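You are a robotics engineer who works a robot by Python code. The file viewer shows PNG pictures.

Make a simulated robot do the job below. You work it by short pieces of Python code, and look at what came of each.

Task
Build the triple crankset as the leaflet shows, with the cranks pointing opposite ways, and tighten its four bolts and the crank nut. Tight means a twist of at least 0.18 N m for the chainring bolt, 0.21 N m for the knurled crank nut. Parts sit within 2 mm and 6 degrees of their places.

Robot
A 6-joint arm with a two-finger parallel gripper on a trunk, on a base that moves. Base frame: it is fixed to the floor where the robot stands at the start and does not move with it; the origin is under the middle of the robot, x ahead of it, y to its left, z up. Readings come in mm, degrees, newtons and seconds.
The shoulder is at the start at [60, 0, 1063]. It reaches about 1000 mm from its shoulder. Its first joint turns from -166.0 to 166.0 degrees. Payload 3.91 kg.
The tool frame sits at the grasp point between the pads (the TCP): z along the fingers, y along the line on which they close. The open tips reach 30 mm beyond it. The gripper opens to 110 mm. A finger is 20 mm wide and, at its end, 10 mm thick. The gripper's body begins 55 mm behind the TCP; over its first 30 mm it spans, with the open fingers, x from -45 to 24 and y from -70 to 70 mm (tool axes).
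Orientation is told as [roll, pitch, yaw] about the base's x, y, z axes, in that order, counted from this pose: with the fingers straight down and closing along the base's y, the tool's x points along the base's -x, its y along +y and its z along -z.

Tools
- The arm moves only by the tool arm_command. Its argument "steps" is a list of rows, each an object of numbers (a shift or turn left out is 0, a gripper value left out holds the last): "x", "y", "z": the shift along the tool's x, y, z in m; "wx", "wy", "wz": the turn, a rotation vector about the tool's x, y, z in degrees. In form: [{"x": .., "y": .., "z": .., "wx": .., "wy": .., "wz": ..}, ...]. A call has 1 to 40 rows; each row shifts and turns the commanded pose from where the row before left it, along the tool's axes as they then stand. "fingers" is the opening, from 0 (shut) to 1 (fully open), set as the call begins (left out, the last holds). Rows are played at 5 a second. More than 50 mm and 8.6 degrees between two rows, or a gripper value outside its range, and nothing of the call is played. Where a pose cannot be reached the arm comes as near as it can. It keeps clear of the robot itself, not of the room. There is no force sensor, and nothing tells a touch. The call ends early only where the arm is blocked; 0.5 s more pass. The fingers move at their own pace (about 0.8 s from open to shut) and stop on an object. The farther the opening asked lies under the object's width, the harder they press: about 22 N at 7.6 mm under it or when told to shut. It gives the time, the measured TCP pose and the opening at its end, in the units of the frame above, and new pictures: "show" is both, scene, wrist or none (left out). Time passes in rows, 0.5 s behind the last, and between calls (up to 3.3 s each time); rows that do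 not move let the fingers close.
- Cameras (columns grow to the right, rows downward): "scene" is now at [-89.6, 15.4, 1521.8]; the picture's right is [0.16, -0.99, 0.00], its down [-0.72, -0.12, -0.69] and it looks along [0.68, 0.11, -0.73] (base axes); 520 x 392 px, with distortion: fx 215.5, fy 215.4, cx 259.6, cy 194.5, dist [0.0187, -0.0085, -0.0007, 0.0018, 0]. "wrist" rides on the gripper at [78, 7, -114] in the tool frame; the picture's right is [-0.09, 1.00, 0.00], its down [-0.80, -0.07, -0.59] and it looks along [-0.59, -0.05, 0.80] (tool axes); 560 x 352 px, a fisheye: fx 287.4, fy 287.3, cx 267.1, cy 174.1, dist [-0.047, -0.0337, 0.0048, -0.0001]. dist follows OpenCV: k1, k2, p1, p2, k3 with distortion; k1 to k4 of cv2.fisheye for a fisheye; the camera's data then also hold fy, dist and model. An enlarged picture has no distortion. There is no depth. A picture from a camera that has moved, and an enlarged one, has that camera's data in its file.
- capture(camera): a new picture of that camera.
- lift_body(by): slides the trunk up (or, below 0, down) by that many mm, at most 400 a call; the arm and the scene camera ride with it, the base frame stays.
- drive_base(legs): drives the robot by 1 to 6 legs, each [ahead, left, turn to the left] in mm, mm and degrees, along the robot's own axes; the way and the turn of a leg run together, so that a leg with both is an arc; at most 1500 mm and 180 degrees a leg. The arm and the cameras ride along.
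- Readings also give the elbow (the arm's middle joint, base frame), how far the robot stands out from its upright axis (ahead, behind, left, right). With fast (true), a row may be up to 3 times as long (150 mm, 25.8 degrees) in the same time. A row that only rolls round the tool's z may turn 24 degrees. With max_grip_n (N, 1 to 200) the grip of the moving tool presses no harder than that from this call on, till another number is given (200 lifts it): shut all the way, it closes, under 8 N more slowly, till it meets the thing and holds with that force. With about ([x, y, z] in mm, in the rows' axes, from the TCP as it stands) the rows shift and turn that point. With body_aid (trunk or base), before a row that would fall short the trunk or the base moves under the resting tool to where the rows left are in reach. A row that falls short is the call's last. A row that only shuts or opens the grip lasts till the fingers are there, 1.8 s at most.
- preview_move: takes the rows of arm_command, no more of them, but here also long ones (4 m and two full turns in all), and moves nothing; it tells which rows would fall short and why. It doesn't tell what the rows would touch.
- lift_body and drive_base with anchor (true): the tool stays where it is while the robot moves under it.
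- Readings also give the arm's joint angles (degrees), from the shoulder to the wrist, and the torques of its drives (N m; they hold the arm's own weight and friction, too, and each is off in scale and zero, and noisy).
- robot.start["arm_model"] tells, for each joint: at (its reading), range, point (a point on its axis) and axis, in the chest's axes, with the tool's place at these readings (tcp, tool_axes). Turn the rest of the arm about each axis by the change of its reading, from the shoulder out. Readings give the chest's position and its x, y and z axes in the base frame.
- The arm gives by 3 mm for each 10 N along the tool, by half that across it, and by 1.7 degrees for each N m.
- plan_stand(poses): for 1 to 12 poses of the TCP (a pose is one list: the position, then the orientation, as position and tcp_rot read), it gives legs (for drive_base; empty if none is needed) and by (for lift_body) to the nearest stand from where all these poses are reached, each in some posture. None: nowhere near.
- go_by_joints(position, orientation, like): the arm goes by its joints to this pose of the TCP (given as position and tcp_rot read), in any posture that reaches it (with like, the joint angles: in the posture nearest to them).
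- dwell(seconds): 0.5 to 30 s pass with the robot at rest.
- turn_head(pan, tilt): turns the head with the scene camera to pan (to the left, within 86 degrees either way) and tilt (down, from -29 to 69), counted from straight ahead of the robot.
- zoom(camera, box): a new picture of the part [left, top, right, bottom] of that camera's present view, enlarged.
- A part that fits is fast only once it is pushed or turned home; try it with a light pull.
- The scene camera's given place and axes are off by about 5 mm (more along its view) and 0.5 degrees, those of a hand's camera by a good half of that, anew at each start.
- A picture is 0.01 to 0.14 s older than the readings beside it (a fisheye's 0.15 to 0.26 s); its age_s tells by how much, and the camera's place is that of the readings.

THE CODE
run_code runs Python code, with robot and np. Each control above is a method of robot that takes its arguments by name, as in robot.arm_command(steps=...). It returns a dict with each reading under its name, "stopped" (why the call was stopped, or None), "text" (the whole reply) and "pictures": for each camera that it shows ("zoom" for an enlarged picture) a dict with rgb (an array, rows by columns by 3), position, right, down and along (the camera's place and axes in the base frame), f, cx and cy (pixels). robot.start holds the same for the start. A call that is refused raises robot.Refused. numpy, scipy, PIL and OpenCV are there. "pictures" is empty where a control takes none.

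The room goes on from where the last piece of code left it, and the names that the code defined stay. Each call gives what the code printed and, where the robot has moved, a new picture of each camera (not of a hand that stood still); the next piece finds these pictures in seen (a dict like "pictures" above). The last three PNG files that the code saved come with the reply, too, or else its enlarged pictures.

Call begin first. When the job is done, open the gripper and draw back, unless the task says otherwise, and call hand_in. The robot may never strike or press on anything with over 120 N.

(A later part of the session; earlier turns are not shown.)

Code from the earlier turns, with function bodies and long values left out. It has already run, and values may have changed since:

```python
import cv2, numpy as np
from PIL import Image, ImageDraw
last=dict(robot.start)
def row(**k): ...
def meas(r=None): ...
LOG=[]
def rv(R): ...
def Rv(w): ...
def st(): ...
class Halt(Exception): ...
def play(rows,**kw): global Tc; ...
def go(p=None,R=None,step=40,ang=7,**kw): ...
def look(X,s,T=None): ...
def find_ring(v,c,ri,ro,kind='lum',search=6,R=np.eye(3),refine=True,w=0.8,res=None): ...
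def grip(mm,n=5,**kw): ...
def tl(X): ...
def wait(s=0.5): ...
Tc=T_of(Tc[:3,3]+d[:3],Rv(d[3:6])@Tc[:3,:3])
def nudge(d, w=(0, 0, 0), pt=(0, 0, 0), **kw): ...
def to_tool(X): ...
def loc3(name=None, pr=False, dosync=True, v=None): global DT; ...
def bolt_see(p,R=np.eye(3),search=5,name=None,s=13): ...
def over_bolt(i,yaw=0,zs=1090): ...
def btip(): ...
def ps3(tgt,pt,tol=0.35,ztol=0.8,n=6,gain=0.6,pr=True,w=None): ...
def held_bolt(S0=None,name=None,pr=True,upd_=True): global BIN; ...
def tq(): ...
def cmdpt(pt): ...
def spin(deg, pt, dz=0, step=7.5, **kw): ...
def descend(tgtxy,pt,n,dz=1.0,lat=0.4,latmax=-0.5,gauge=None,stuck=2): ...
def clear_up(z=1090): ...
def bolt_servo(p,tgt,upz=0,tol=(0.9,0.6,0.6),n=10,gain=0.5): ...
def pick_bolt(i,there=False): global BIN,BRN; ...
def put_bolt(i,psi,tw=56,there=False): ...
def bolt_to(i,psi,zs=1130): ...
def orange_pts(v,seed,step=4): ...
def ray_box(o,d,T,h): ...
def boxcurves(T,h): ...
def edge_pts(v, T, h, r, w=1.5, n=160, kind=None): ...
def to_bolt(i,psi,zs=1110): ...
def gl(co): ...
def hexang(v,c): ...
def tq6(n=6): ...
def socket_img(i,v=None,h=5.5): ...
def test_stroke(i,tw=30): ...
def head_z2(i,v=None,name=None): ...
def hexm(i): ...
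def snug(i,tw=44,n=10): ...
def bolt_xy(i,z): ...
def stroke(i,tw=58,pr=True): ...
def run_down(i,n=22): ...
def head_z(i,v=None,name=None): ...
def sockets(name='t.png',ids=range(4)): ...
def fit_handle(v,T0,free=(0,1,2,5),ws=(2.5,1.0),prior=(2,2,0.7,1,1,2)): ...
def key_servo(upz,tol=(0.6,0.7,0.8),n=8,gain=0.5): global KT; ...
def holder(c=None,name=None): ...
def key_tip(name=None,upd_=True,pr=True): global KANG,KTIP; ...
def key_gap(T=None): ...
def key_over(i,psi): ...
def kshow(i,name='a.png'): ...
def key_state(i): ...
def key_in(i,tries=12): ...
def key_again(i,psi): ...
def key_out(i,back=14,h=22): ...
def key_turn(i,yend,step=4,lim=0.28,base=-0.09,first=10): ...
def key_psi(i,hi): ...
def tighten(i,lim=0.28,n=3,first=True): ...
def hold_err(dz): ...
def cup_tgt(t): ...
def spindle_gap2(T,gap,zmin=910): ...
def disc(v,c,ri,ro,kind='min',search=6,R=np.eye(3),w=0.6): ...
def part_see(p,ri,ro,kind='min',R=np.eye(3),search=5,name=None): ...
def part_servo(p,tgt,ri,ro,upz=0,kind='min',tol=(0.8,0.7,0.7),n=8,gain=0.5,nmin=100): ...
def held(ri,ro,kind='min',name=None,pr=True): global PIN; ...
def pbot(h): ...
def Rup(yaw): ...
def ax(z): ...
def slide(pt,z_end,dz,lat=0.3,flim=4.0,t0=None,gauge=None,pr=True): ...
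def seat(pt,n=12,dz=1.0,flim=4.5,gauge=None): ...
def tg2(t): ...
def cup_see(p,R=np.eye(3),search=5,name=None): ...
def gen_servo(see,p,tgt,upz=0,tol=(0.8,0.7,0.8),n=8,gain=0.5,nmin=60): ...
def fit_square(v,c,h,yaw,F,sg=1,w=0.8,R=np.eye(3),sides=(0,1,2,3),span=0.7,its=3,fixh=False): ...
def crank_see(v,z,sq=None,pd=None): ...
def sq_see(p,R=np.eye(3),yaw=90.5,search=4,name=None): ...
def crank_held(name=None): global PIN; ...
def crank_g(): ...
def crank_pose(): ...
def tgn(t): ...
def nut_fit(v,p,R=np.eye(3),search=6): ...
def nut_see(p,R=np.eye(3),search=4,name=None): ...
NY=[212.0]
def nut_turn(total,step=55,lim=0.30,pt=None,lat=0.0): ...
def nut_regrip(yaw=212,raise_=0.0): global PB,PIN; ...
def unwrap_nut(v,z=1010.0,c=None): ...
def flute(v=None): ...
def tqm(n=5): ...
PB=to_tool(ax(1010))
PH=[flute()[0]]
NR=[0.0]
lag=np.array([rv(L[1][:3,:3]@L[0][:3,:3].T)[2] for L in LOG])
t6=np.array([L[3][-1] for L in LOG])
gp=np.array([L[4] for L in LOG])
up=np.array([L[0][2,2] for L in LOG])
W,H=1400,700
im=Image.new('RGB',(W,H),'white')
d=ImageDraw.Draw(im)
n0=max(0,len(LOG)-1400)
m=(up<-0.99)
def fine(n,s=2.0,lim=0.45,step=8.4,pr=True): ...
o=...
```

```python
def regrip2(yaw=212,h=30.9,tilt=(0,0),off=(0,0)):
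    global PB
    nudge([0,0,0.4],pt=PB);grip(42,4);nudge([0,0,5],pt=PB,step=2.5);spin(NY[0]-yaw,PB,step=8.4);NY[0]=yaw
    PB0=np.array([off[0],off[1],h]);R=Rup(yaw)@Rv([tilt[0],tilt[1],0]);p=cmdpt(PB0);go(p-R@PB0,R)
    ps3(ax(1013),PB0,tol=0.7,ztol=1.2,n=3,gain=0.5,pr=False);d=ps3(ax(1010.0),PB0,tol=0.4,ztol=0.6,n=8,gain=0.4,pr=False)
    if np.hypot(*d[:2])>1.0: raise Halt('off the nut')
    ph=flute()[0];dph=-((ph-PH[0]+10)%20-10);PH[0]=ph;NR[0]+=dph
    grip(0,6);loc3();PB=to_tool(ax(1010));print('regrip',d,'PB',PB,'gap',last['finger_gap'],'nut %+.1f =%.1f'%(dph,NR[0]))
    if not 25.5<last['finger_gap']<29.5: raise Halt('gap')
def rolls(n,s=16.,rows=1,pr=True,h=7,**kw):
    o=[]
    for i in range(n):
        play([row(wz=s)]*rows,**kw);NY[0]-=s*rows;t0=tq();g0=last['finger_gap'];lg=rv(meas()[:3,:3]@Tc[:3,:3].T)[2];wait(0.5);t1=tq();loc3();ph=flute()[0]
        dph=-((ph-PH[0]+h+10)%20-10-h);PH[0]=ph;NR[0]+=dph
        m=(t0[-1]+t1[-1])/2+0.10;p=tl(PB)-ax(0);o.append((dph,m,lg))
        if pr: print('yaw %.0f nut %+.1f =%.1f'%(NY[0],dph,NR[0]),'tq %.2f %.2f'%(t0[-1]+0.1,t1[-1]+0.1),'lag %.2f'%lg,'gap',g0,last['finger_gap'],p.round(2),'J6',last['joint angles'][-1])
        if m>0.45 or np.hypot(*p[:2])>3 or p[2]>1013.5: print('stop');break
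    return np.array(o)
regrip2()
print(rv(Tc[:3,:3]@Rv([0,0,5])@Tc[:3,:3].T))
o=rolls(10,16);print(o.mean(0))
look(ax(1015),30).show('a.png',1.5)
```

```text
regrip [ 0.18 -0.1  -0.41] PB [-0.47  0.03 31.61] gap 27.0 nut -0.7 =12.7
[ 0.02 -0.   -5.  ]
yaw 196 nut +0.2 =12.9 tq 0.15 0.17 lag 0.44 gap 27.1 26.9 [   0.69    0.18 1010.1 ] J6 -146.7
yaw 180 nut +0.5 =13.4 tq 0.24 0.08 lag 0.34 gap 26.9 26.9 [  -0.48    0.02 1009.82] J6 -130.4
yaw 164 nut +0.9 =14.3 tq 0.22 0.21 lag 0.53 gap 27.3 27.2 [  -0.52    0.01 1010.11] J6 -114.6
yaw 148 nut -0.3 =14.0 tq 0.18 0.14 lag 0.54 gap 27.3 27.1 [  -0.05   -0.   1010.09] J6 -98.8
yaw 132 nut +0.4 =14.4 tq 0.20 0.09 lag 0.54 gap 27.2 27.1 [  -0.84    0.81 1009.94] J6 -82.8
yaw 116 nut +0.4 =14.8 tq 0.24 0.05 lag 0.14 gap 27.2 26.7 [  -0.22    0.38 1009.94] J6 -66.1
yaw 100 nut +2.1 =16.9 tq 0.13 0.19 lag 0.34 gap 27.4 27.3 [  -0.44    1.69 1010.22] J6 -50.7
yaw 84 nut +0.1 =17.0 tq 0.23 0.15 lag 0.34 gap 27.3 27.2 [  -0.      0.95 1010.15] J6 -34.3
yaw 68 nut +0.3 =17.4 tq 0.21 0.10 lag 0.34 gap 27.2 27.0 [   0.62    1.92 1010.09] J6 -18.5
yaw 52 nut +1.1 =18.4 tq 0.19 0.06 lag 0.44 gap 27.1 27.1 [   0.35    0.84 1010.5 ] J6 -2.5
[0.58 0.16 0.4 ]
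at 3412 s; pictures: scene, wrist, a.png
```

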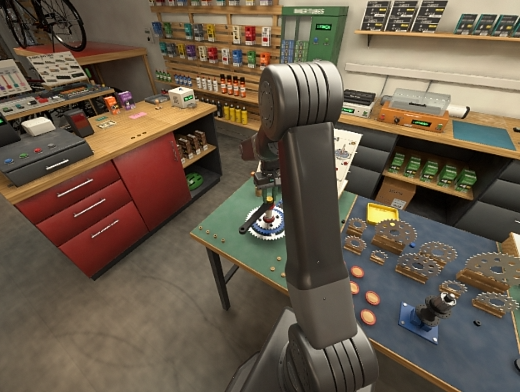

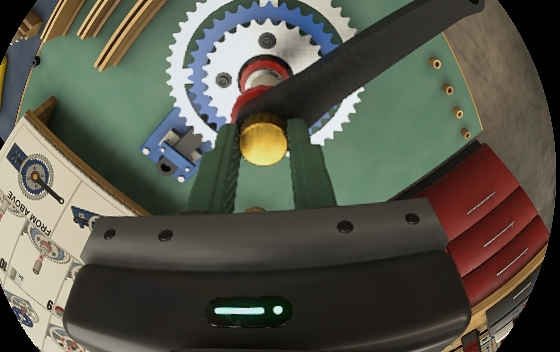

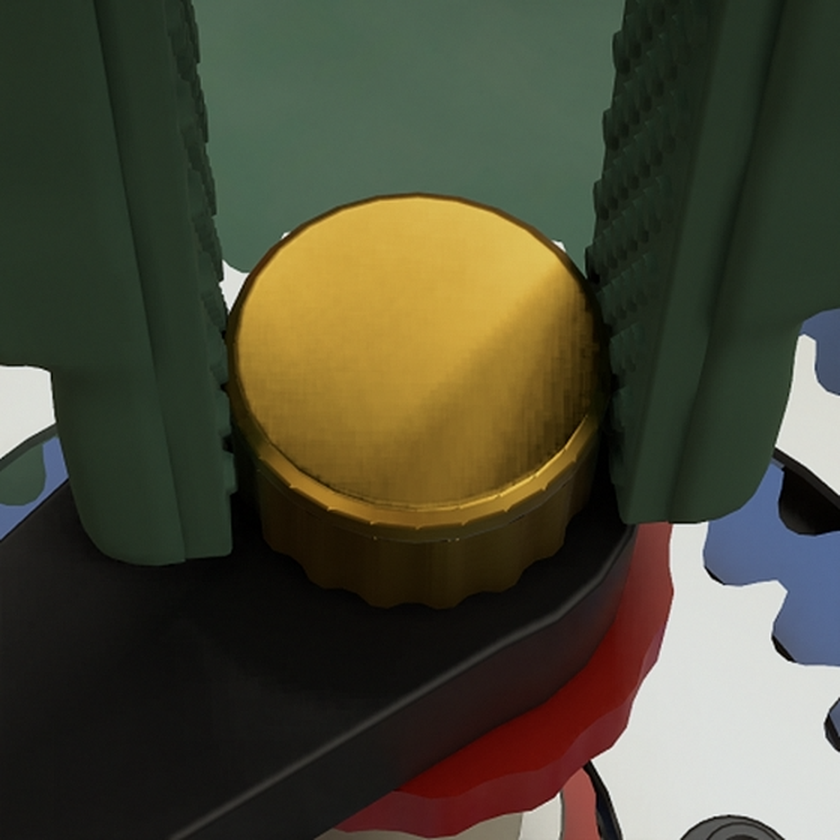

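```python
for tilt,h in [((0,12),33.0),((3,0),32.5),((0,0),37.5)]:
    regrip2(212,h,tilt)
    o=fine(7,4.0);print(tilt,h,o.mean(0))
look(ax(1015),30).show('a.png',1.5)
```

```text
regrip [ 0.04 -0.17  0.07] PB [-0.05 -0.   32.96] gap 27.4 nut -0.5 =17.9
yaw 208 nut -0.0 =17.8 tq 0.10 0.15 lag 0.19 gap 27.1 27.2 [   0.25    0.06 1010.19] J6 -150.9
yaw 204 nut +0.3 =18.1 tq 0.19 0.23 lag 0.27 gap 27.3 27.2 [  -0.19   -0.16 1010.05] J6 -146.0
yaw 200 nut +0.0 =18.2 tq 0.23 0.08 lag 0.57 gap 27.2 26.8 [  -0.88   -0.38 1010.32] J6 -141.4
yaw 196 nut +0.1 =18.2 tq 0.22 0.24 lag 0.49 gap 26.8 26.8 [  -0.26   -0.06 1010.07] J6 -136.5
yaw 192 nut +0.5 =18.7 tq 0.20 0.08 lag 0.74 gap 27.1 27.1 [  -0.17   -0.03 1010.12] J6 -131.7
yaw 188 nut +0.3 =19.0 tq 0.21 0.10 lag 0.74 gap 26.7 27.0 [  -0.25   -0.05 1010.09] J6 -126.9
yaw 184 nut +0.1 =19.1 tq 0.20 0.17 lag 0.89 gap 27.3 26.7 [  -0.82   -0.03 1010.04] J6 -122.4
(0, 12) 33.0 [0.17 0.17 0.56]
regrip [-0.36  0.01  0.02] PB [-0.6   0.36 32.08] gap 27.4 nut +0.1 =19.2
yaw 208 nut -0.1 =19.1 tq 0.14 0.13 lag 0.43 gap 27.4 27.3 [  -0.28   -0.09 1009.83] J6 -161.5
yaw 204 nut +0.3 =19.4 tq 0.15 0.15 lag 0.43 gap 27.3 27.4 [  -0.09   -0.07 1010.03] J6 -157.3
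yaw 200 nut +0.4 =19.8 tq 0.17 0.10 lag 0.53 gap 27.4 27.3 [   0.27    0.11 1010.01] J6 -153.4
yaw 196 nut +0.4 =20.2 tq 0.23 0.10 lag 0.23 gap 27.3 27.3 [  -0.42   -0.18 1010.23] J6 -149.0
yaw 192 nut -0.2 =20.0 tq 0.12 0.17 lag 0.44 gap 27.4 27.3 [  -0.02    0.08 1010.04] J6 -145.1
yaw 188 nut +0.5 =20.6 tq 0.22 0.07 lag 0.34 gap 27.4 27.4 [  -0.72   -0.1  1010.21] J6 -140.9
yaw 184 nut +0.3 =20.8 tq 0.21 0.19 lag 0.54 gap 27.4 27.4 [  -0.31    0.02 1010.16] J6 -137.0
(3, 0) 32.5 [0.24 0.15 0.42]
regrip [-0.09  0.26 -0.42] PB [-0.3  -0.06 37.17] gap 27.0 nut +0.4 =21.2
yaw 208 nut +0.1 =21.3 tq 0.13 0.01 lag 0.14 gap 27.1 27.0 [  -0.79   -0.46 1010.1 ] J6 -158.2
yaw 204 nut +0.0 =21.4 tq 0.10 0.14 lag 0.23 gap 27.1 27.0 [  -0.32   -0.14 1010.26] J6 -154.0
yaw 200 nut -0.1 =21.3 tq 0.13 0.08 lag 0.34 gap 27.0 27.1 [   0.2     0.16 1010.25] J6 -150.2
yaw 196 nut +0.6 =21.8 tq 0.18 0.15 lag 0.34 gap 26.9 26.9 [  -0.22   -0.08 1010.39] J6 -146.5
yaw 192 nut -0.1 =21.7 tq 0.17 0.20 lag 0.44 gap 26.9 26.9 [   0.22    0.08 1010.12] J6 -142.5
yaw 188 nut +0.3 =22.0 tq 0.19 0.18 lag 0.34 gap 27.1 26.9 [  -0.36    0.04 1010.09] J6 -138.3
yaw 184 nut +0.4 =22.4 tq 0.13 0.15 lag 0.34 gap 27.5 27.2 [   0.2     0.03 1010.18] J6 -134.4
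(0, 0) 37.5 [0.17 0.14 0.31]
at 3481 s; pictures: scene, wrist, a.png
```

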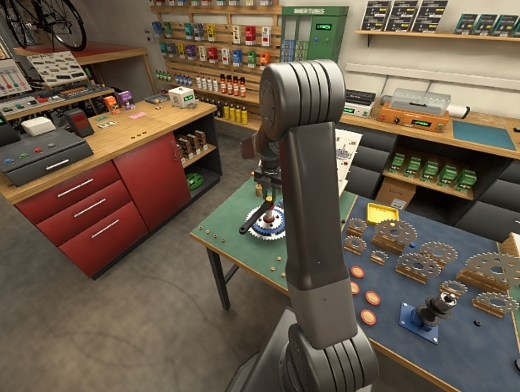

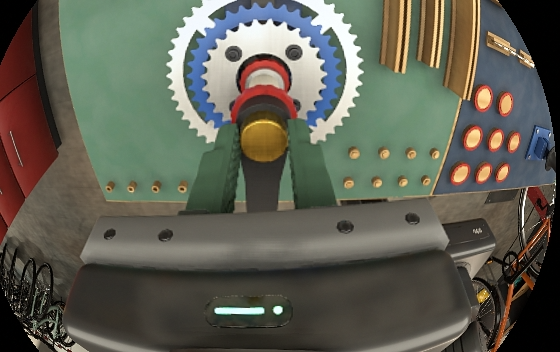

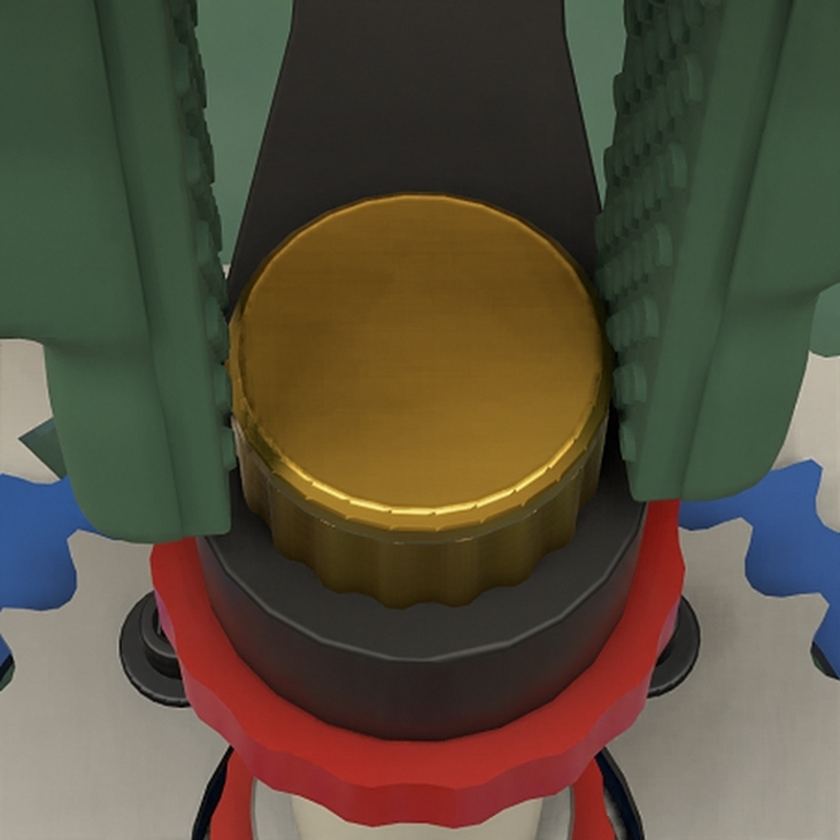

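```python
def fine(n,s=2.0,lim=0.45,step=8.4,pr=True,dz=0):
    o=[]
    for i in range(n):
        spin(s,PB,dz=dz,step=step);NY[0]-=s;t0=tq();g0=last['finger_gap'];lg=rv(meas()[:3,:3]@Tc[:3,:3].T)[2];wait(0.5);t1=tq();loc3();ph=flute()[0]
        h=float(np.clip(s/2,-7,7));dph=-((ph-PH[0]+h+10)%20-10-h);PH[0]=ph;NR[0]+=dph
        m=(t0[-1]+t1[-1])/2+0.10;p=tl(PB)-ax(0);o.append((dph,m,lg));FL.append((s,NY[0],dph,NR[0],t0[-1]+0.1,t1[-1]+0.1,lg,g0))
        if pr: print('yaw %.0f nut %+.1f =%.1f'%(NY[0],dph,NR[0]),'tq %.2f %.2f'%(t0[-1]+0.1,t1[-1]+0.1),'lag %.2f'%lg,'gap',g0,last['finger_gap'],p.round(2),'J6',last['joint angles'][-1])
        if abs(m)>lim or np.hypot(*p[:2])>2.8 or p[2]>1013: print('stop');break
    return np.array(o)
FL=[]
regrip2(150,30.9)
o=fine(8,-2.0);print(o.mean(0))
```

```text
regrip [-0.29  0.22  0.51] PB [-0.09  0.02 30.65] gap 27.1 nut -0.2 =22.2
yaw 152 nut -0.4 =21.9 tq -0.13 -0.09 lag -0.56 gap 27.2 27.1 [   0.21   -0.21 1010.32] J6 -102.5
yaw 154 nut -0.6 =21.3 tq -0.13 -0.08 lag -0.26 gap 27.2 27.1 [   0.48   -0.33 1010.27] J6 -104.6
yaw 156 nut -0.7 =20.5 tq -0.15 -0.11 lag -0.36 gap 27.2 27.1 [   0.76   -0.4  1010.18] J6 -106.6
yaw 158 nut -1.1 =19.4 tq -0.18 -0.07 lag -0.56 gap 27.2 27.1 [   0.73   -0.32 1010.28] J6 -108.5
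yaw 160 nut -0.9 =18.5 tq -0.15 -0.09 lag -0.56 gap 27.2 27.1 [   0.66   -0.29 1010.29] J6 -110.5
yaw 162 nut -0.7 =17.8 tq -0.15 -0.02 lag -0.46 gap 27.2 27.1 [   0.92   -0.32 1010.15] J6 -112.5
yaw 164 nut -0.9 =17.0 tq -0.02 -0.03 lag -0.06 gap 27.1 27.1 [   1.05   -0.31 1010.31] J6 -114.6
yaw 166 nut -0.6 =16.4 tq -0.17 -0.11 lag -0.36 gap 27.2 27.1 [   1.06   -0.32 1010.54] J6 -116.4
[-0.73 -0.1  -0.4 ]
at 3506 s; pictures: scene, wrist, 8632_zoom.png, 8637_zoom.png, 8638_zoom.png
```

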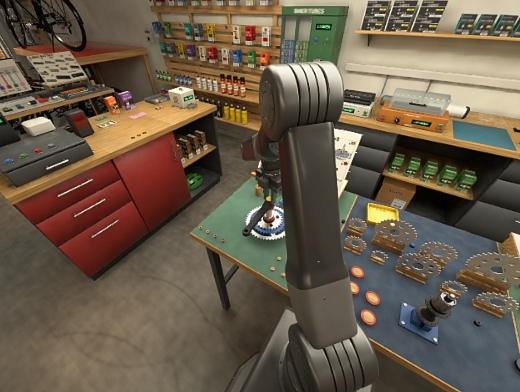

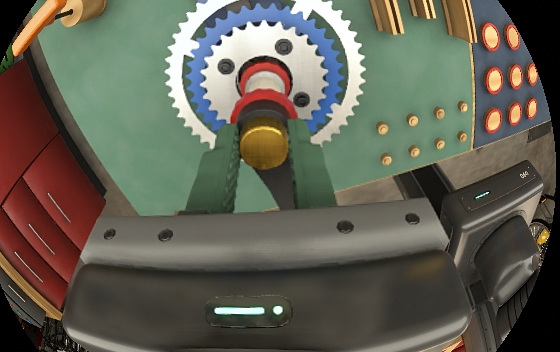

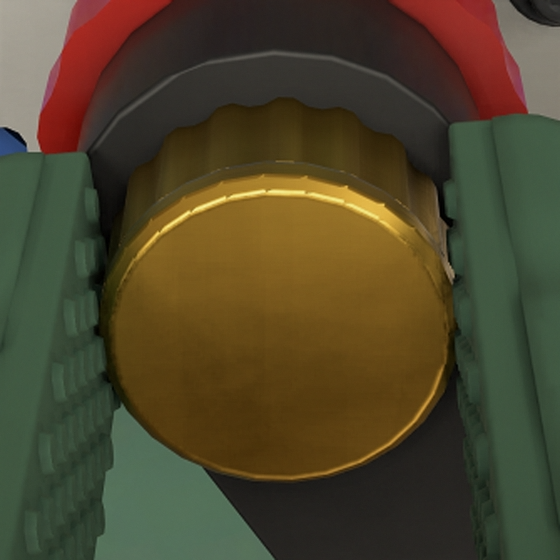

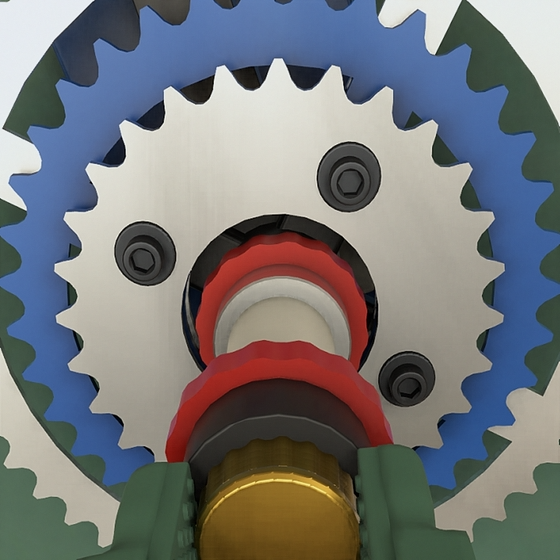

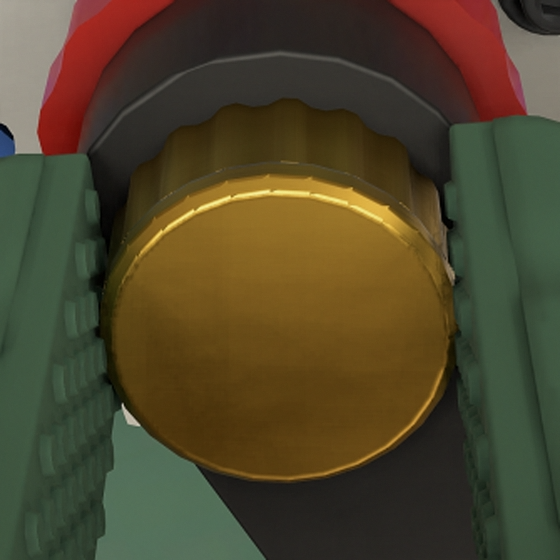

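```python
regrip2(110,30.9)
o=fine(24,-4.0);print(o.mean(0))
```

```text
regrip [ 0.09 -0.23 -0.4 ] PB [-0.27 -0.08 30.72] gap 27.1 nut +0.5 =16.9
yaw 114 nut -0.4 =16.5 tq -0.22 -0.10 lag -0.26 gap 27.3 26.7 [  -0.38    0.76 1010.13] J6 -64.2
yaw 118 nut -0.6 =15.9 tq -0.25 -0.19 lag -0.56 gap 26.9 27.0 [  -0.22    0.35 1010.19] J6 -67.9
yaw 122 nut -0.2 =15.7 tq -0.19 -0.17 lag -0.46 gap 27.0 27.0 [  -0.63    1.01 1010.17] J6 -72.1
yaw 126 nut -0.3 =15.4 tq -0.22 -0.12 lag -0.56 gap 27.1 26.9 [  -0.31    0.44 1010.38] J6 -76.1
yaw 130 nut -0.2 =15.1 tq -0.18 -0.13 lag -0.36 gap 27.2 27.3 [  -0.67    0.8  1010.29] J6 -79.9
yaw 134 nut -0.4 =14.8 tq -0.17 -0.05 lag -0.36 gap 27.1 27.1 [  -0.78    0.88 1010.36] J6 -83.7
yaw 138 nut -0.3 =14.5 tq -0.23 -0.14 lag -0.36 gap 27.1 26.8 [  -1.21    1.16 1010.25] J6 -88.0
yaw 142 nut -1.5 =13.0 tq -0.24 -0.21 lag -0.67 gap 26.8 27.1 [  -0.79    0.61 1010.48] J6 -91.9
yaw 146 nut -1.4 =11.7 tq -0.26 -0.21 lag -0.36 gap 27.0 26.7 [  -0.42    0.32 1010.38] J6 -96.3
yaw 150 nut -0.2 =11.5 tq -0.20 -0.18 lag -0.36 gap 27.3 27.2 [  -0.38    0.25 1010.42] J6 -100.2
yaw 154 nut -0.4 =11.1 tq -0.23 -0.19 lag -0.66 gap 27.3 27.2 [  -0.26    0.17 1010.69] J6 -103.9
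yaw 158 nut -0.6 =10.4 tq -0.14 -0.18 lag -0.76 gap 27.5 27.0 [  -0.31    0.23 1010.65] J6 -107.8
yaw 162 nut +0.1 =10.5 tq -0.16 -0.08 lag -0.16 gap 27.0 26.9 [   0.17    0.01 1010.57] J6 -112.3
yaw 166 nut -0.6 =9.9 tq -0.18 -0.16 lag -0.36 gap 27.0 26.9 [  -0.26    0.15 1010.45] J6 -116.2
yaw 170 nut -0.1 =9.7 tq -0.23 -0.06 lag -0.56 gap 27.0 26.9 [   0.32    0.01 1010.49] J6 -120.1
yaw 174 nut -0.6 =9.1 tq -0.21 -0.17 lag -0.56 gap 26.9 26.9 [  -0.31    0.19 1010.52] J6 -124.0
yaw 178 nut +0.0 =9.2 tq -0.20 -0.04 lag -0.36 gap 27.0 27.0 [  -1.12    0.09 1010.76] J6 -128.2
yaw 182 nut -0.4 =8.8 tq -0.18 -0.01 lag -0.46 gap 27.1 26.8 [  -1.01    0.1  1010.61] J6 -132.0
yaw 186 nut -0.1 =8.7 tq -0.16 -0.12 lag -0.56 gap 27.1 26.9 [  -1.84   -0.08 1010.56] J6 -135.8
yaw 190 nut -1.1 =7.7 tq -0.17 -0.21 lag -0.66 gap 27.2 26.7 [  -1.36   -0.13 1010.7 ] J6 -139.9
yaw 194 nut -2.7 =5.0 tq -0.22 -0.10 lag -0.36 gap 27.0 27.0 [  -1.02   -0.21 1010.65] J6 -144.2
yaw 198 nut -3.7 =1.3 tq -0.20 -0.22 lag -0.56 gap 27.0 27.0 [  -1.08   -0.22 1010.63] J6 -147.9
yaw 202 nut -3.7 =-2.4 tq -0.22 -0.24 lag -0.36 gap 27.0 27.0 [  -0.99   -0.29 1010.53] J6 -152.0
yaw 206 nut -3.8 =-6.2 tq -0.18 -0.06 lag -0.36 gap 27.0 27.0 [  -0.99   -0.39 1010.47] J6 -155.9
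[-0.96 -0.17 -0.46]
at 3553 s; pictures: scene, wrist, 8801_zoom.png, 8806_zoom.png, 8807_zoom.png
```

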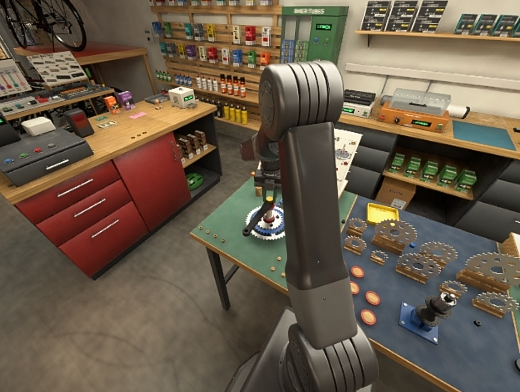

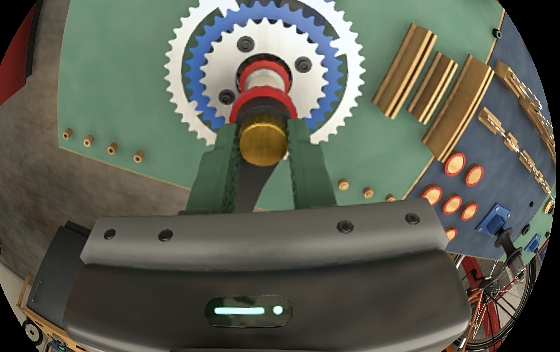

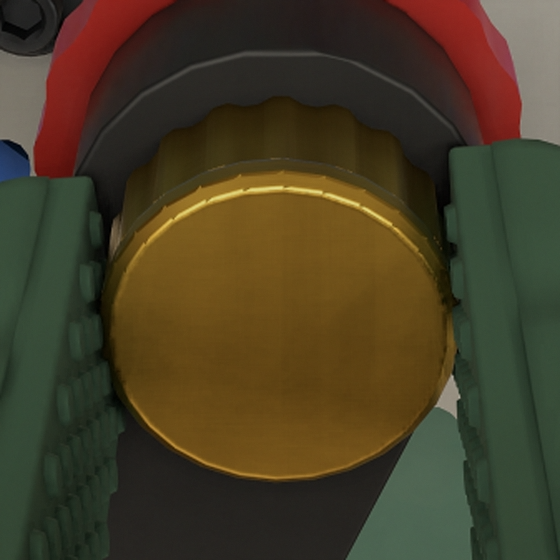

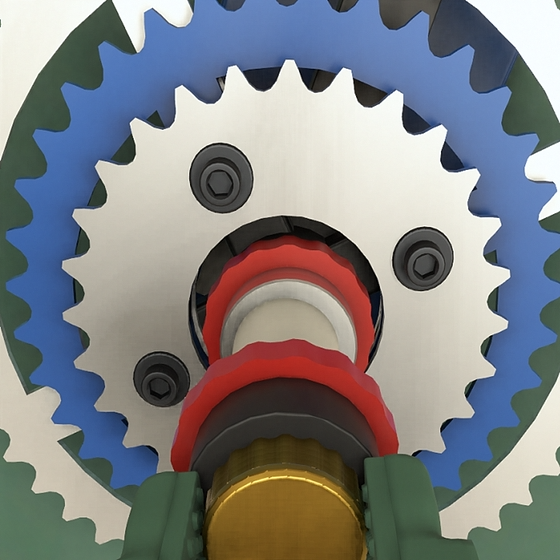

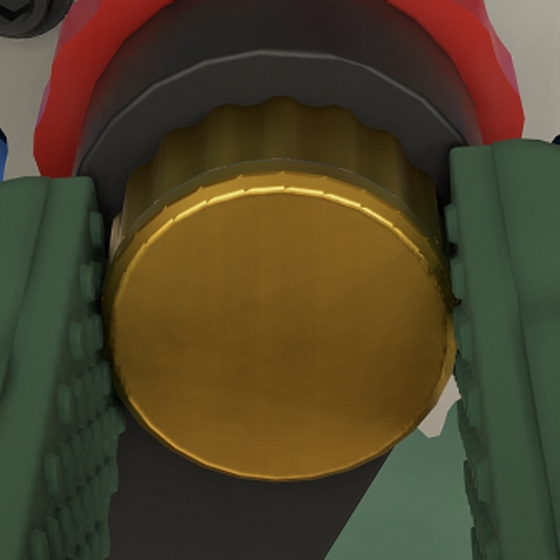

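```python
regrip2(80,30.9)
o=fine(20,-5.0,dz=0.017);print(o.mean(0))
```

```text
regrip [-0.21  0.01  0.02] PB [-0.41 -0.09 31.29] gap 26.8 nut +0.4 =-5.7
yaw 85 nut -0.2 =-6.0 tq -0.21 -0.04 lag -0.46 gap 27.0 27.0 [  -0.02    0.15 1010.07] J6 -35.1
yaw 90 nut -0.5 =-6.5 tq -0.17 -0.18 lag -0.26 gap 27.0 27.0 [  -0.02    1.06 1009.98] J6 -40.2
yaw 95 nut -2.0 =-8.4 tq -0.21 -0.06 lag -0.46 gap 27.3 26.7 [  -0.05    0.57 1010.11] J6 -45.1
yaw 100 nut -4.6 =-13.0 tq -0.19 -0.20 lag -0.26 gap 27.2 26.7 [  -0.13    0.42 1010.31] J6 -50.4
yaw 105 nut -4.4 =-17.4 tq -0.21 -0.02 lag -0.36 gap 27.1 26.8 [  -0.13    0.43 1010.1 ] J6 -54.9
yaw 110 nut -4.6 =-22.0 tq -0.17 -0.14 lag -0.16 gap 26.9 26.9 [  -0.25    0.41 1010.31] J6 -60.6
yaw 115 nut -4.9 =-26.9 tq -0.15 -0.13 lag -0.16 gap 26.9 26.9 [  -0.25    0.51 1010.07] J6 -65.2
yaw 120 nut -5.2 =-32.1 tq -0.15 -0.18 lag -0.26 gap 26.9 26.9 [  -0.22    0.49 1010.19] J6 -70.2
yaw 125 nut -4.5 =-36.6 tq -0.17 -0.10 lag -0.26 gap 26.9 26.9 [  -0.25    0.42 1010.31] J6 -74.8
yaw 130 nut -5.1 =-41.7 tq -0.14 -0.11 lag 0.04 gap 26.9 26.9 [  -0.31    0.47 1010.17] J6 -80.4
yaw 135 nut -4.9 =-46.6 tq -0.15 -0.11 lag -0.36 gap 26.9 26.9 [  -0.39    0.53 1010.09] J6 -85.3
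yaw 140 nut -4.6 =-51.2 tq -0.14 -0.15 lag -0.46 gap 26.9 26.9 [  -0.4     0.44 1010.31] J6 -90.2
yaw 145 nut -5.2 =-56.3 tq -0.09 -0.07 lag -0.16 gap 26.9 26.9 [  -0.46    0.41 1010.4 ] J6 -95.7
yaw 150 nut -4.7 =-61.0 tq -0.12 -0.13 lag -0.16 gap 26.9 26.9 [  -0.52    0.33 1010.41] J6 -100.6
yaw 155 nut -5.0 =-66.0 tq -0.10 -0.07 lag 0.04 gap 26.9 26.9 [  -0.48    0.28 1010.19] J6 -105.6
yaw 160 nut -5.3 =-71.3 tq -0.07 -0.08 lag -0.16 gap 26.9 26.9 [  -0.46    0.29 1010.13] J6 -110.6
yaw 165 nut -4.6 =-75.9 tq -0.11 -0.11 lag -0.26 gap 26.9 26.9 [  -0.49    0.19 1010.49] J6 -115.5
yaw 170 nut -4.9 =-80.7 tq -0.12 -0.10 lag -0.36 gap 26.9 26.9 [  -0.46    0.14 1010.19] J6 -120.5
yaw 175 nut -5.0 =-85.7 tq -0.11 -0.09 lag -0.16 gap 26.9 26.9 [  -0.47    0.09 1010.49] J6 -125.5
yaw 180 nut -5.2 =-90.9 tq -0.09 -0.01 lag -0.16 gap 26.9 26.9 [  -0.49    0.1  1010.42] J6 -130.6
[-4.26 -0.12 -0.24]
at 3595 s; pictures: scene, wrist, 8946_zoom.png, 8951_zoom.png, 8952_zoom.png
```

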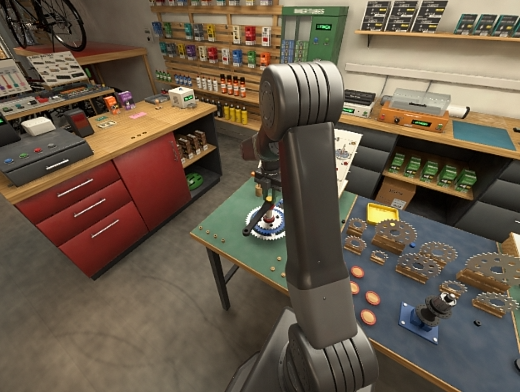

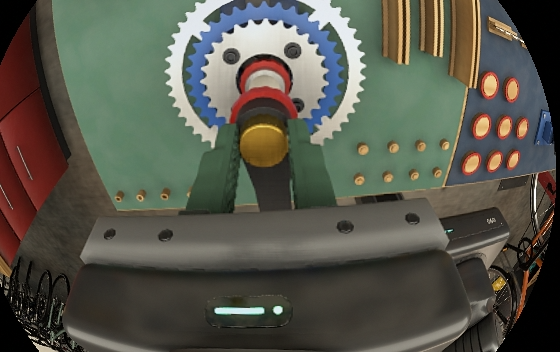

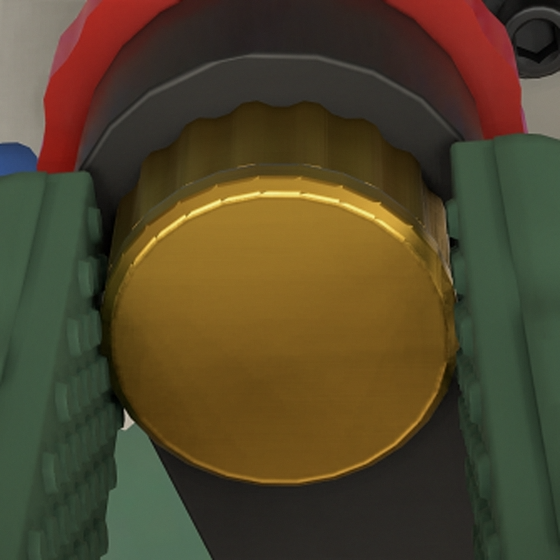

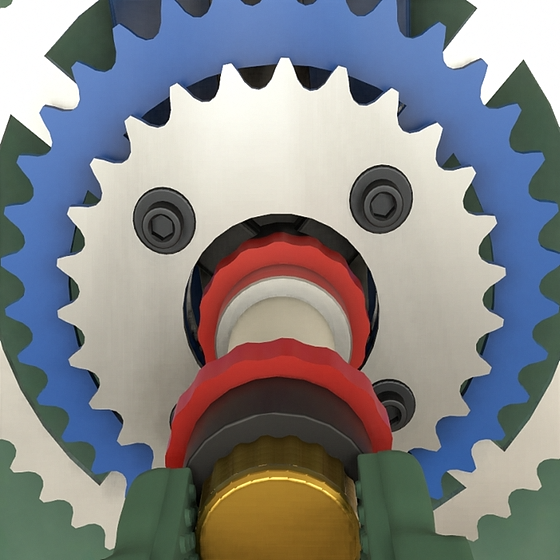

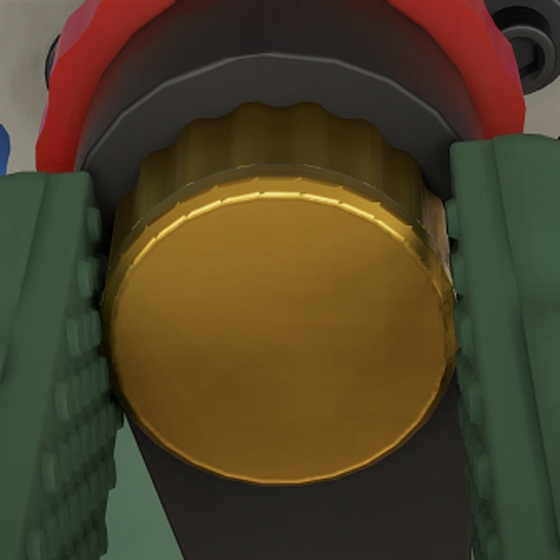

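```python
o=fine(30,4.0,dz=-0.014);print(o.mean(0))
```

```text
yaw 176 nut +3.5 =-87.4 tq 0.14 0.05 lag 0.34 gap 26.9 26.9 [  -0.38    0.1  1010.47] J6 -126.6
yaw 172 nut +3.8 =-83.6 tq 0.13 0.07 lag 0.44 gap 26.9 26.9 [  -0.38    0.14 1010.49] J6 -122.7
yaw 168 nut +4.1 =-79.4 tq 0.09 0.06 lag 0.04 gap 26.9 26.9 [  -0.37    0.22 1010.33] J6 -118.6
yaw 164 nut +3.7 =-75.7 tq 0.14 0.03 lag 0.34 gap 26.9 26.9 [  -0.58    0.27 1010.12] J6 -114.9
yaw 160 nut +3.6 =-72.2 tq 0.13 0.06 lag 0.24 gap 26.9 26.9 [  -0.37    0.25 1010.15] J6 -110.4
yaw 156 nut +4.2 =-67.9 tq 0.12 0.07 lag 0.14 gap 26.9 26.9 [  -0.31    0.17 1010.25] J6 -106.2
yaw 152 nut +3.7 =-64.2 tq 0.13 0.12 lag 0.54 gap 26.9 26.9 [  -0.36    0.19 1010.26] J6 -102.6
yaw 148 nut +4.0 =-60.3 tq 0.14 0.06 lag 0.34 gap 26.9 26.9 [  -0.39    0.23 1010.26] J6 -98.6
yaw 144 nut +3.5 =-56.8 tq 0.16 0.12 lag 0.24 gap 26.9 26.9 [  -0.26    0.28 1010.33] J6 -94.4
yaw 140 nut +3.9 =-52.9 tq 0.15 0.06 lag 0.14 gap 26.7 26.7 [  -0.3     0.29 1009.98] J6 -90.4
yaw 136 nut +3.7 =-49.1 tq 0.14 0.11 lag 0.04 gap 26.9 27.0 [  -0.24    0.33 1009.97] J6 -86.3
yaw 132 nut +4.3 =-44.8 tq 0.17 0.12 lag 0.23 gap 27.0 27.2 [  -0.35    0.28 1010.29] J6 -82.3
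yaw 128 nut +2.9 =-42.0 tq 0.18 0.12 lag 0.34 gap 27.2 26.9 [  -0.37    0.41 1010.15] J6 -78.6
yaw 124 nut +3.7 =-38.3 tq 0.21 0.12 lag 0.54 gap 26.9 26.9 [  -0.38    0.49 1009.94] J6 -74.8
yaw 120 nut +4.0 =-34.2 tq 0.21 0.05 lag 0.34 gap 26.9 26.9 [  -0.28    0.52 1010.04] J6 -70.5
yaw 116 nut +3.8 =-30.5 tq 0.18 0.20 lag 0.44 gap 26.9 26.9 [  -0.24    0.55 1009.95] J6 -66.3
yaw 112 nut +3.7 =-26.8 tq 0.20 0.08 lag 0.34 gap 26.9 26.9 [  -0.25    0.6  1010.21] J6 -62.5
yaw 108 nut +3.3 =-23.5 tq 0.22 0.11 lag 0.64 gap 26.9 26.9 [  -0.17    0.63 1009.94] J6 -58.5
yaw 104 nut +3.8 =-19.6 tq 0.24 0.07 lag 0.34 gap 26.9 26.9 [  -0.2     0.6  1010.05] J6 -54.6
yaw 100 nut +3.7 =-15.9 tq 0.23 0.22 lag 0.54 gap 26.9 26.9 [  -0.21    0.74 1009.94] J6 -50.8
yaw 96 nut +3.5 =-12.4 tq 0.25 0.25 lag 0.74 gap 26.9 26.9 [  -0.1     0.69 1009.92] J6 -46.9
yaw 92 nut +3.5 =-8.9 tq 0.20 0.19 lag 0.64 gap 26.9 26.9 [  -0.05    0.61 1009.88] J6 -42.8
yaw 88 nut +2.7 =-6.3 tq 0.24 0.11 lag 0.54 gap 26.9 26.9 [  -0.09    0.3  1009.85] J6 -39.0
yaw 84 nut +2.4 =-3.8 tq 0.20 0.15 lag 0.34 gap 27.0 26.8 [  -0.03    0.53 1010.11] J6 -34.8
yaw 80 nut +0.5 =-3.3 tq 0.19 0.22 lag 0.44 gap 27.1 26.9 [  -0.1     0.22 1010.21] J6 -30.9
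yaw 76 nut -0.3 =-3.5 tq 0.20 0.11 lag 0.54 gap 26.9 27.0 [  -0.03    0.19 1010.04] J6 -26.9
yaw 72 nut +0.3 =-3.2 tq 0.14 0.07 lag 0.44 gap 27.0 27.1 [   0.25    0.93 1010.19] J6 -22.7
yaw 68 nut +0.4 =-2.8 tq 0.21 0.07 lag 0.34 gap 26.8 27.0 [  -0.02    0.22 1009.89] J6 -18.7
yaw 64 nut -0.3 =-3.0 tq 0.23 0.20 lag 0.44 gap 27.4 27.2 [   0.39    0.83 1010.05] J6 -14.8
yaw 60 nut +3.1 =0.1 tq 0.29 0.25 lag 0.74 gap 27.0 27.0 [   0.32    0.67 1010.22] J6 -11.0
[3.03 0.15 0.39]
at 3640 s; pictures: scene, wrist, 9127_zoom.png, 9132_zoom.png, 9133_zoom.png
```

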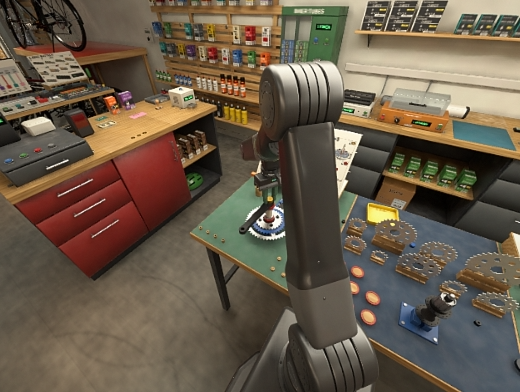

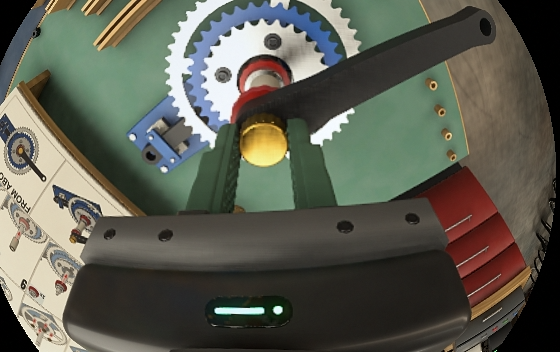

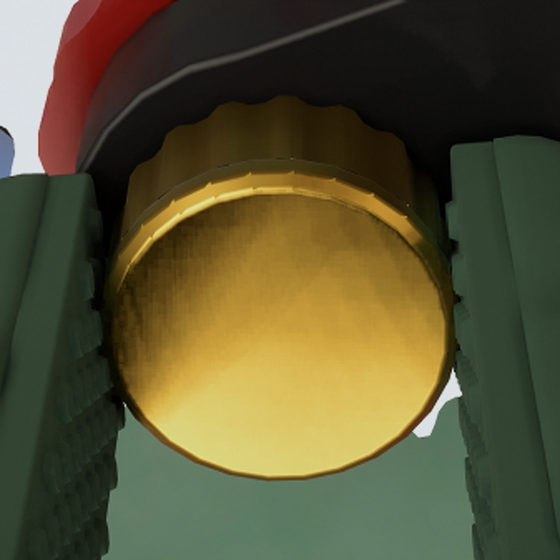

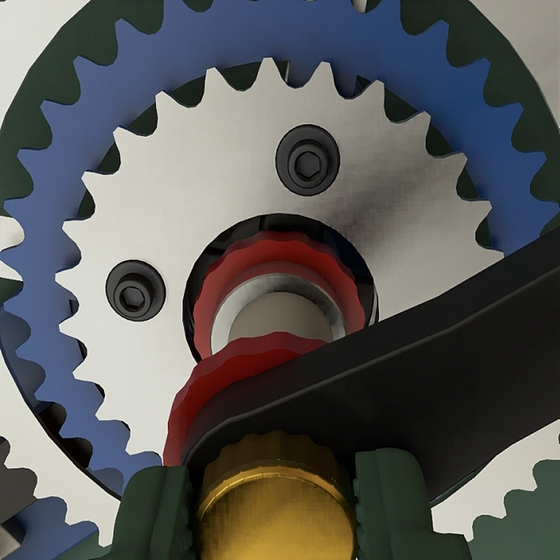

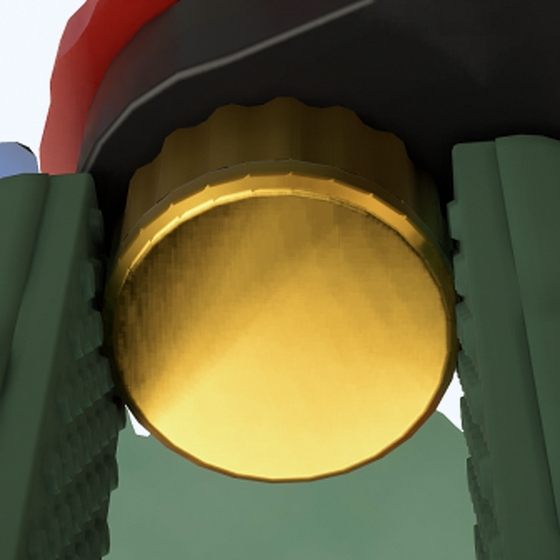

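```python
o=fine(12,4.0,pr=False);print(o[:,0].round(1),o.mean(0),NR)
for k in range(3):
    regrip2(212,30.9)
    o=fine(24,6.0,pr=False);print(o[:,0].round(1),o.mean(0),NR)
look(ax(1015),30).show('a.png',1.5)
```

```text
[ 1.5 -0.1  0.3  0.6 -0.1  0.7  0.7 -0.3  0.6  0.1  0.1  0.3] [0.37 0.16 0.41] [np.float64(4.520112575431911)]
regrip [-0.63 -0.21 -0.06] PB [ 0.04 -0.03 31.16] gap 26.8 nut -0.5 =4.0
[ 0.2  0.1  0.5  0.3  0.3  0.3  0.3  2.6 -0.1  0.3  0.2  0.3  0.3  0.   0.6  0.9  5.1  0.3  0.7 -0.3  0.3  0.5 -0.   0.7] [0.6  0.18 0.36] [np.float64(18.501022050180126)]
regrip [ 0.13  0.04 -0.37] PB [ 0.03  0.07 31.79] gap 27.2 nut -0.9 =17.6
[ 0.2  0.4  0.1  0.3  0.4  0.1  0.4  0.1  0.4  0.4  0.1  0.4 -0.1  0.3  0.3  0.4 -0.1  0.7  1.   0.3 -0.1  0.5  0.2  0.3] [0.3  0.15 0.28] [np.float64(24.74536109647442)]
regrip [0.11 0.04 0.33] PB [-0.16 -0.02 30.89] gap 27.1 nut -0.9 =23.9
[ 0.3 -0.   0.8 -0.1  0.4 -0.2  0.5  0.1  0.3  0.3  0.5  0.4 -0.   0.1  0.6  0.2  0.   0.2  0.8 -0.3  0.4  0.   0.8 -0.1] [0.26 0.16 0.21] [np.float64(30.007733190547583)]
at 3818 s; pictures: scene, wrist, a.png
```

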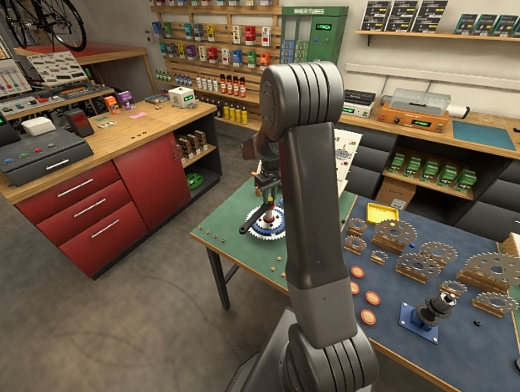

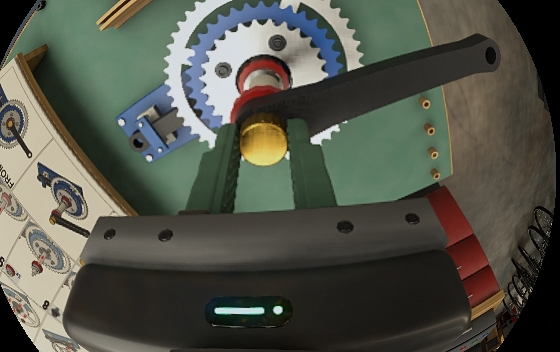

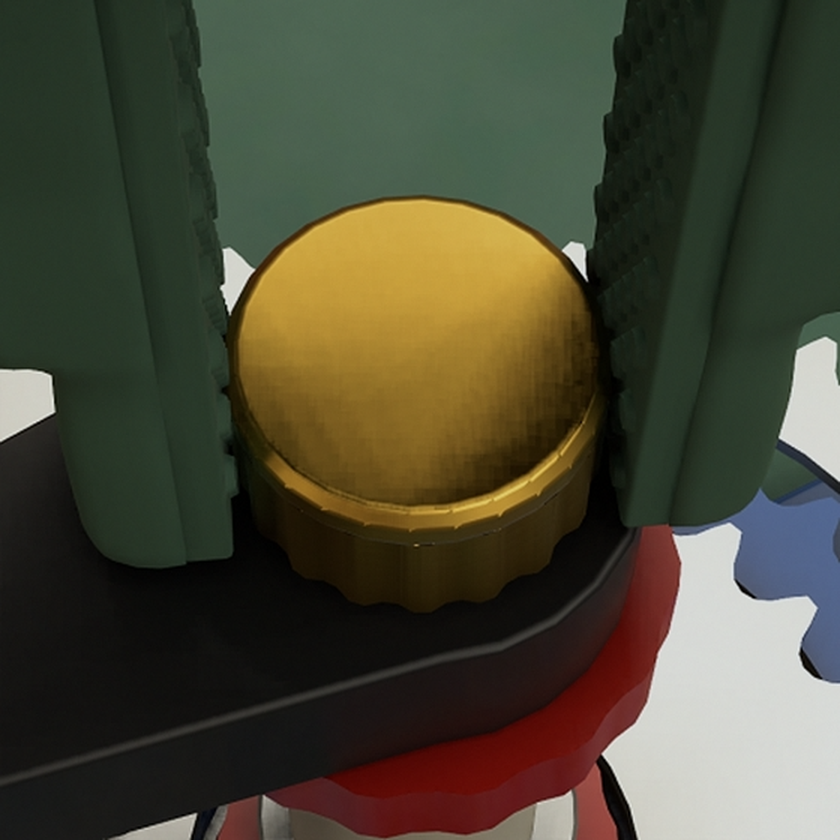

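```python
for k in range(5):
    regrip2(212,30.9)
    o=fine(24,6.0,pr=False);print(o[:,0].round(1),o.mean(0),NR)
    if NR[0]>55: break
look(ax(1015),30).show('a.png',1.5)
```

```text
regrip [-0.1   0.06  0.16] PB [-0.45  0.01 31.35] gap 27.0 nut -0.9 =29.1
[ 0.7  0.1  0.3  0.4  0.1  0.3  0.2  0.6  0.1 -0.2  0.2  0.6  0.3 -0.   0.5  0.4  0.2 -0.2  0.4  0.3  0.4  0.   0.   0.5] [0.26 0.17 0.29] [np.float64(35.37719912477888)]
regrip [-0.12  0.11 -0.57] PB [-0.12  0.04 30.67] gap 27.0 nut -0.7 =34.7
[ 0.3  0.4 -0.3  0.3  0.5  0.1 -0.3  0.5  0.5  0.3  0.1  0.1  0.4  0.2  0.4  0.2  0.4  0.3  0.3 -0.   0.7  0.4  0.3  0.1] [0.25 0.17 0.34] [np.float64(40.794966556530554)]
regrip [ 0.09 -0.17 -0.52] PB [-0.35 -0.   31.5 ] gap 27.1 nut -1.0 =39.8
[ 0.1  0.7  0.1 -0.1  0.2  0.7 -0.2  0.6 -0.2  0.6  0.1  0.4  0.2  0.7 -0.1  0.1  0.   0.5  0.3  0.   0.5  0.2  0.3 -0.2] [0.23 0.16 0.3 ] [np.float64(45.30877806234471)]
regrip [-0.22 -0.12 -0.97] PB [-0.37  0.11 31.95] gap 27.1 nut -0.7 =44.6
[ 0.4  0.   0.1  0.3  0.2  0.   0.2  0.5 -0.1  0.3  0.3  0.6 -0.1  0.2  0.1  0.3  0.1  0.4  0.2 -0.1 -0.1  1.2 -0.8  0.3] [0.2  0.15 0.26] [np.float64(49.41898254898814)]
regrip [-0.14 -0.07 -0.04] PB [-0.21  0.1  30.81] gap 27.0 nut -0.2 =49.3
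[ 0.1  0.3  0.3  0.2  0.2  0.   0.3  0.1  0.3  0.2  0.1  0.3 -0.   0.7  0.2  0.   0.6 -0.3  0.1  0.8 -0.1  0.   0.3  0.6] [0.22 0.17 0.26] [np.float64(54.601453060226035)]
at 4087 s; pictures: scene, wrist, a.png
```

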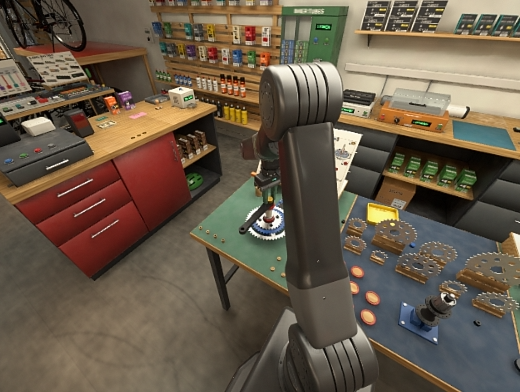

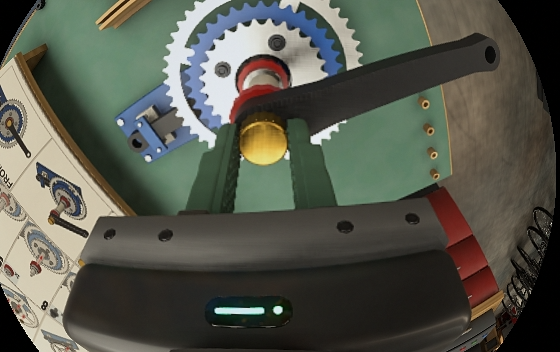

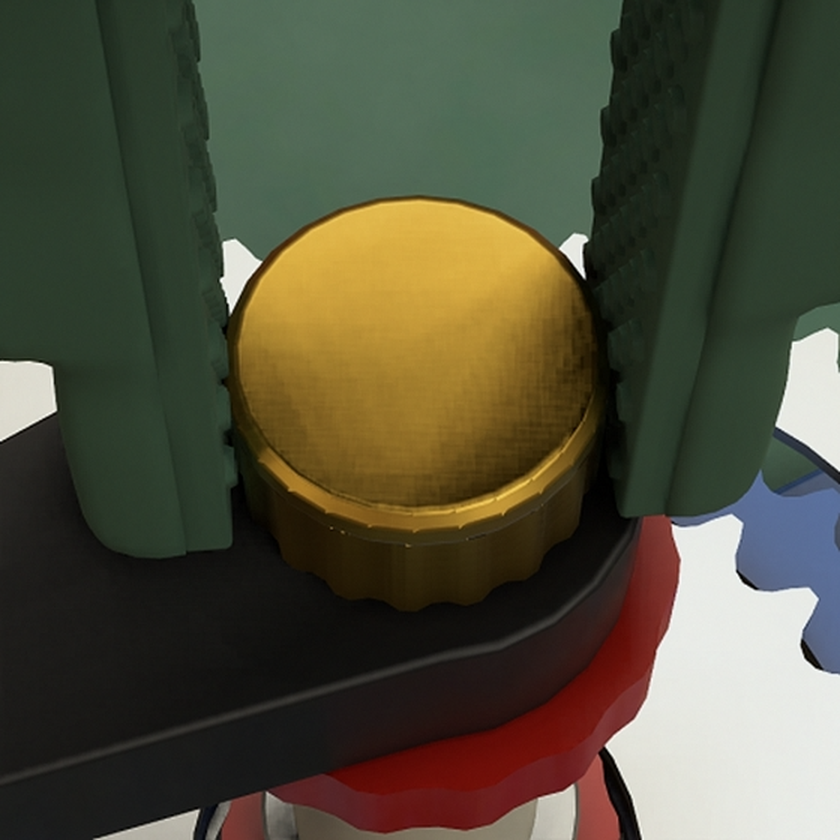

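```python
wait(2)
nudge([0,0,0.4],pt=PB);grip(46,5);nudge([0,0,6],pt=PB,step=3);wait(0.5);loc3();ph0=flute()
nudge([0,0,12],pt=PB,step=6);wait(0.5);loc3()
print('phase',ph0,PH);st()
v=crank_pose()
v2=look(ax(1000),50);v2.show('b.png',2)
c=find_ring(v,ax(1010)-[170,0.65,0],0,6.95,'lum',search=8)
print(c)
```

```text
phase (np.float64(0.03255429747160027), np.float64(0.32758034905555017), np.float64(14.080061322003571)) [np.float64(-0.38639416933753407)]
t4094 cmd [ 528.38   24.72 1052.98] [ 0.15  0.17 67.86] | meas-cmd [-0.04  2.77  6.22] [-0.06  0.73 -0.07] gap 45.7 J [-48.8, 38.1, 0.0, 80.3, 0.8, 62.2, -19.0]
(array([ 349.01,   16.18, 1010.  ]), {'score': 7.36240816116333, 'rms': 0.445, 'n': 25, 'r': array([6.97])})
at 4094 s; pictures: scene, wrist, a.png, b.png
```

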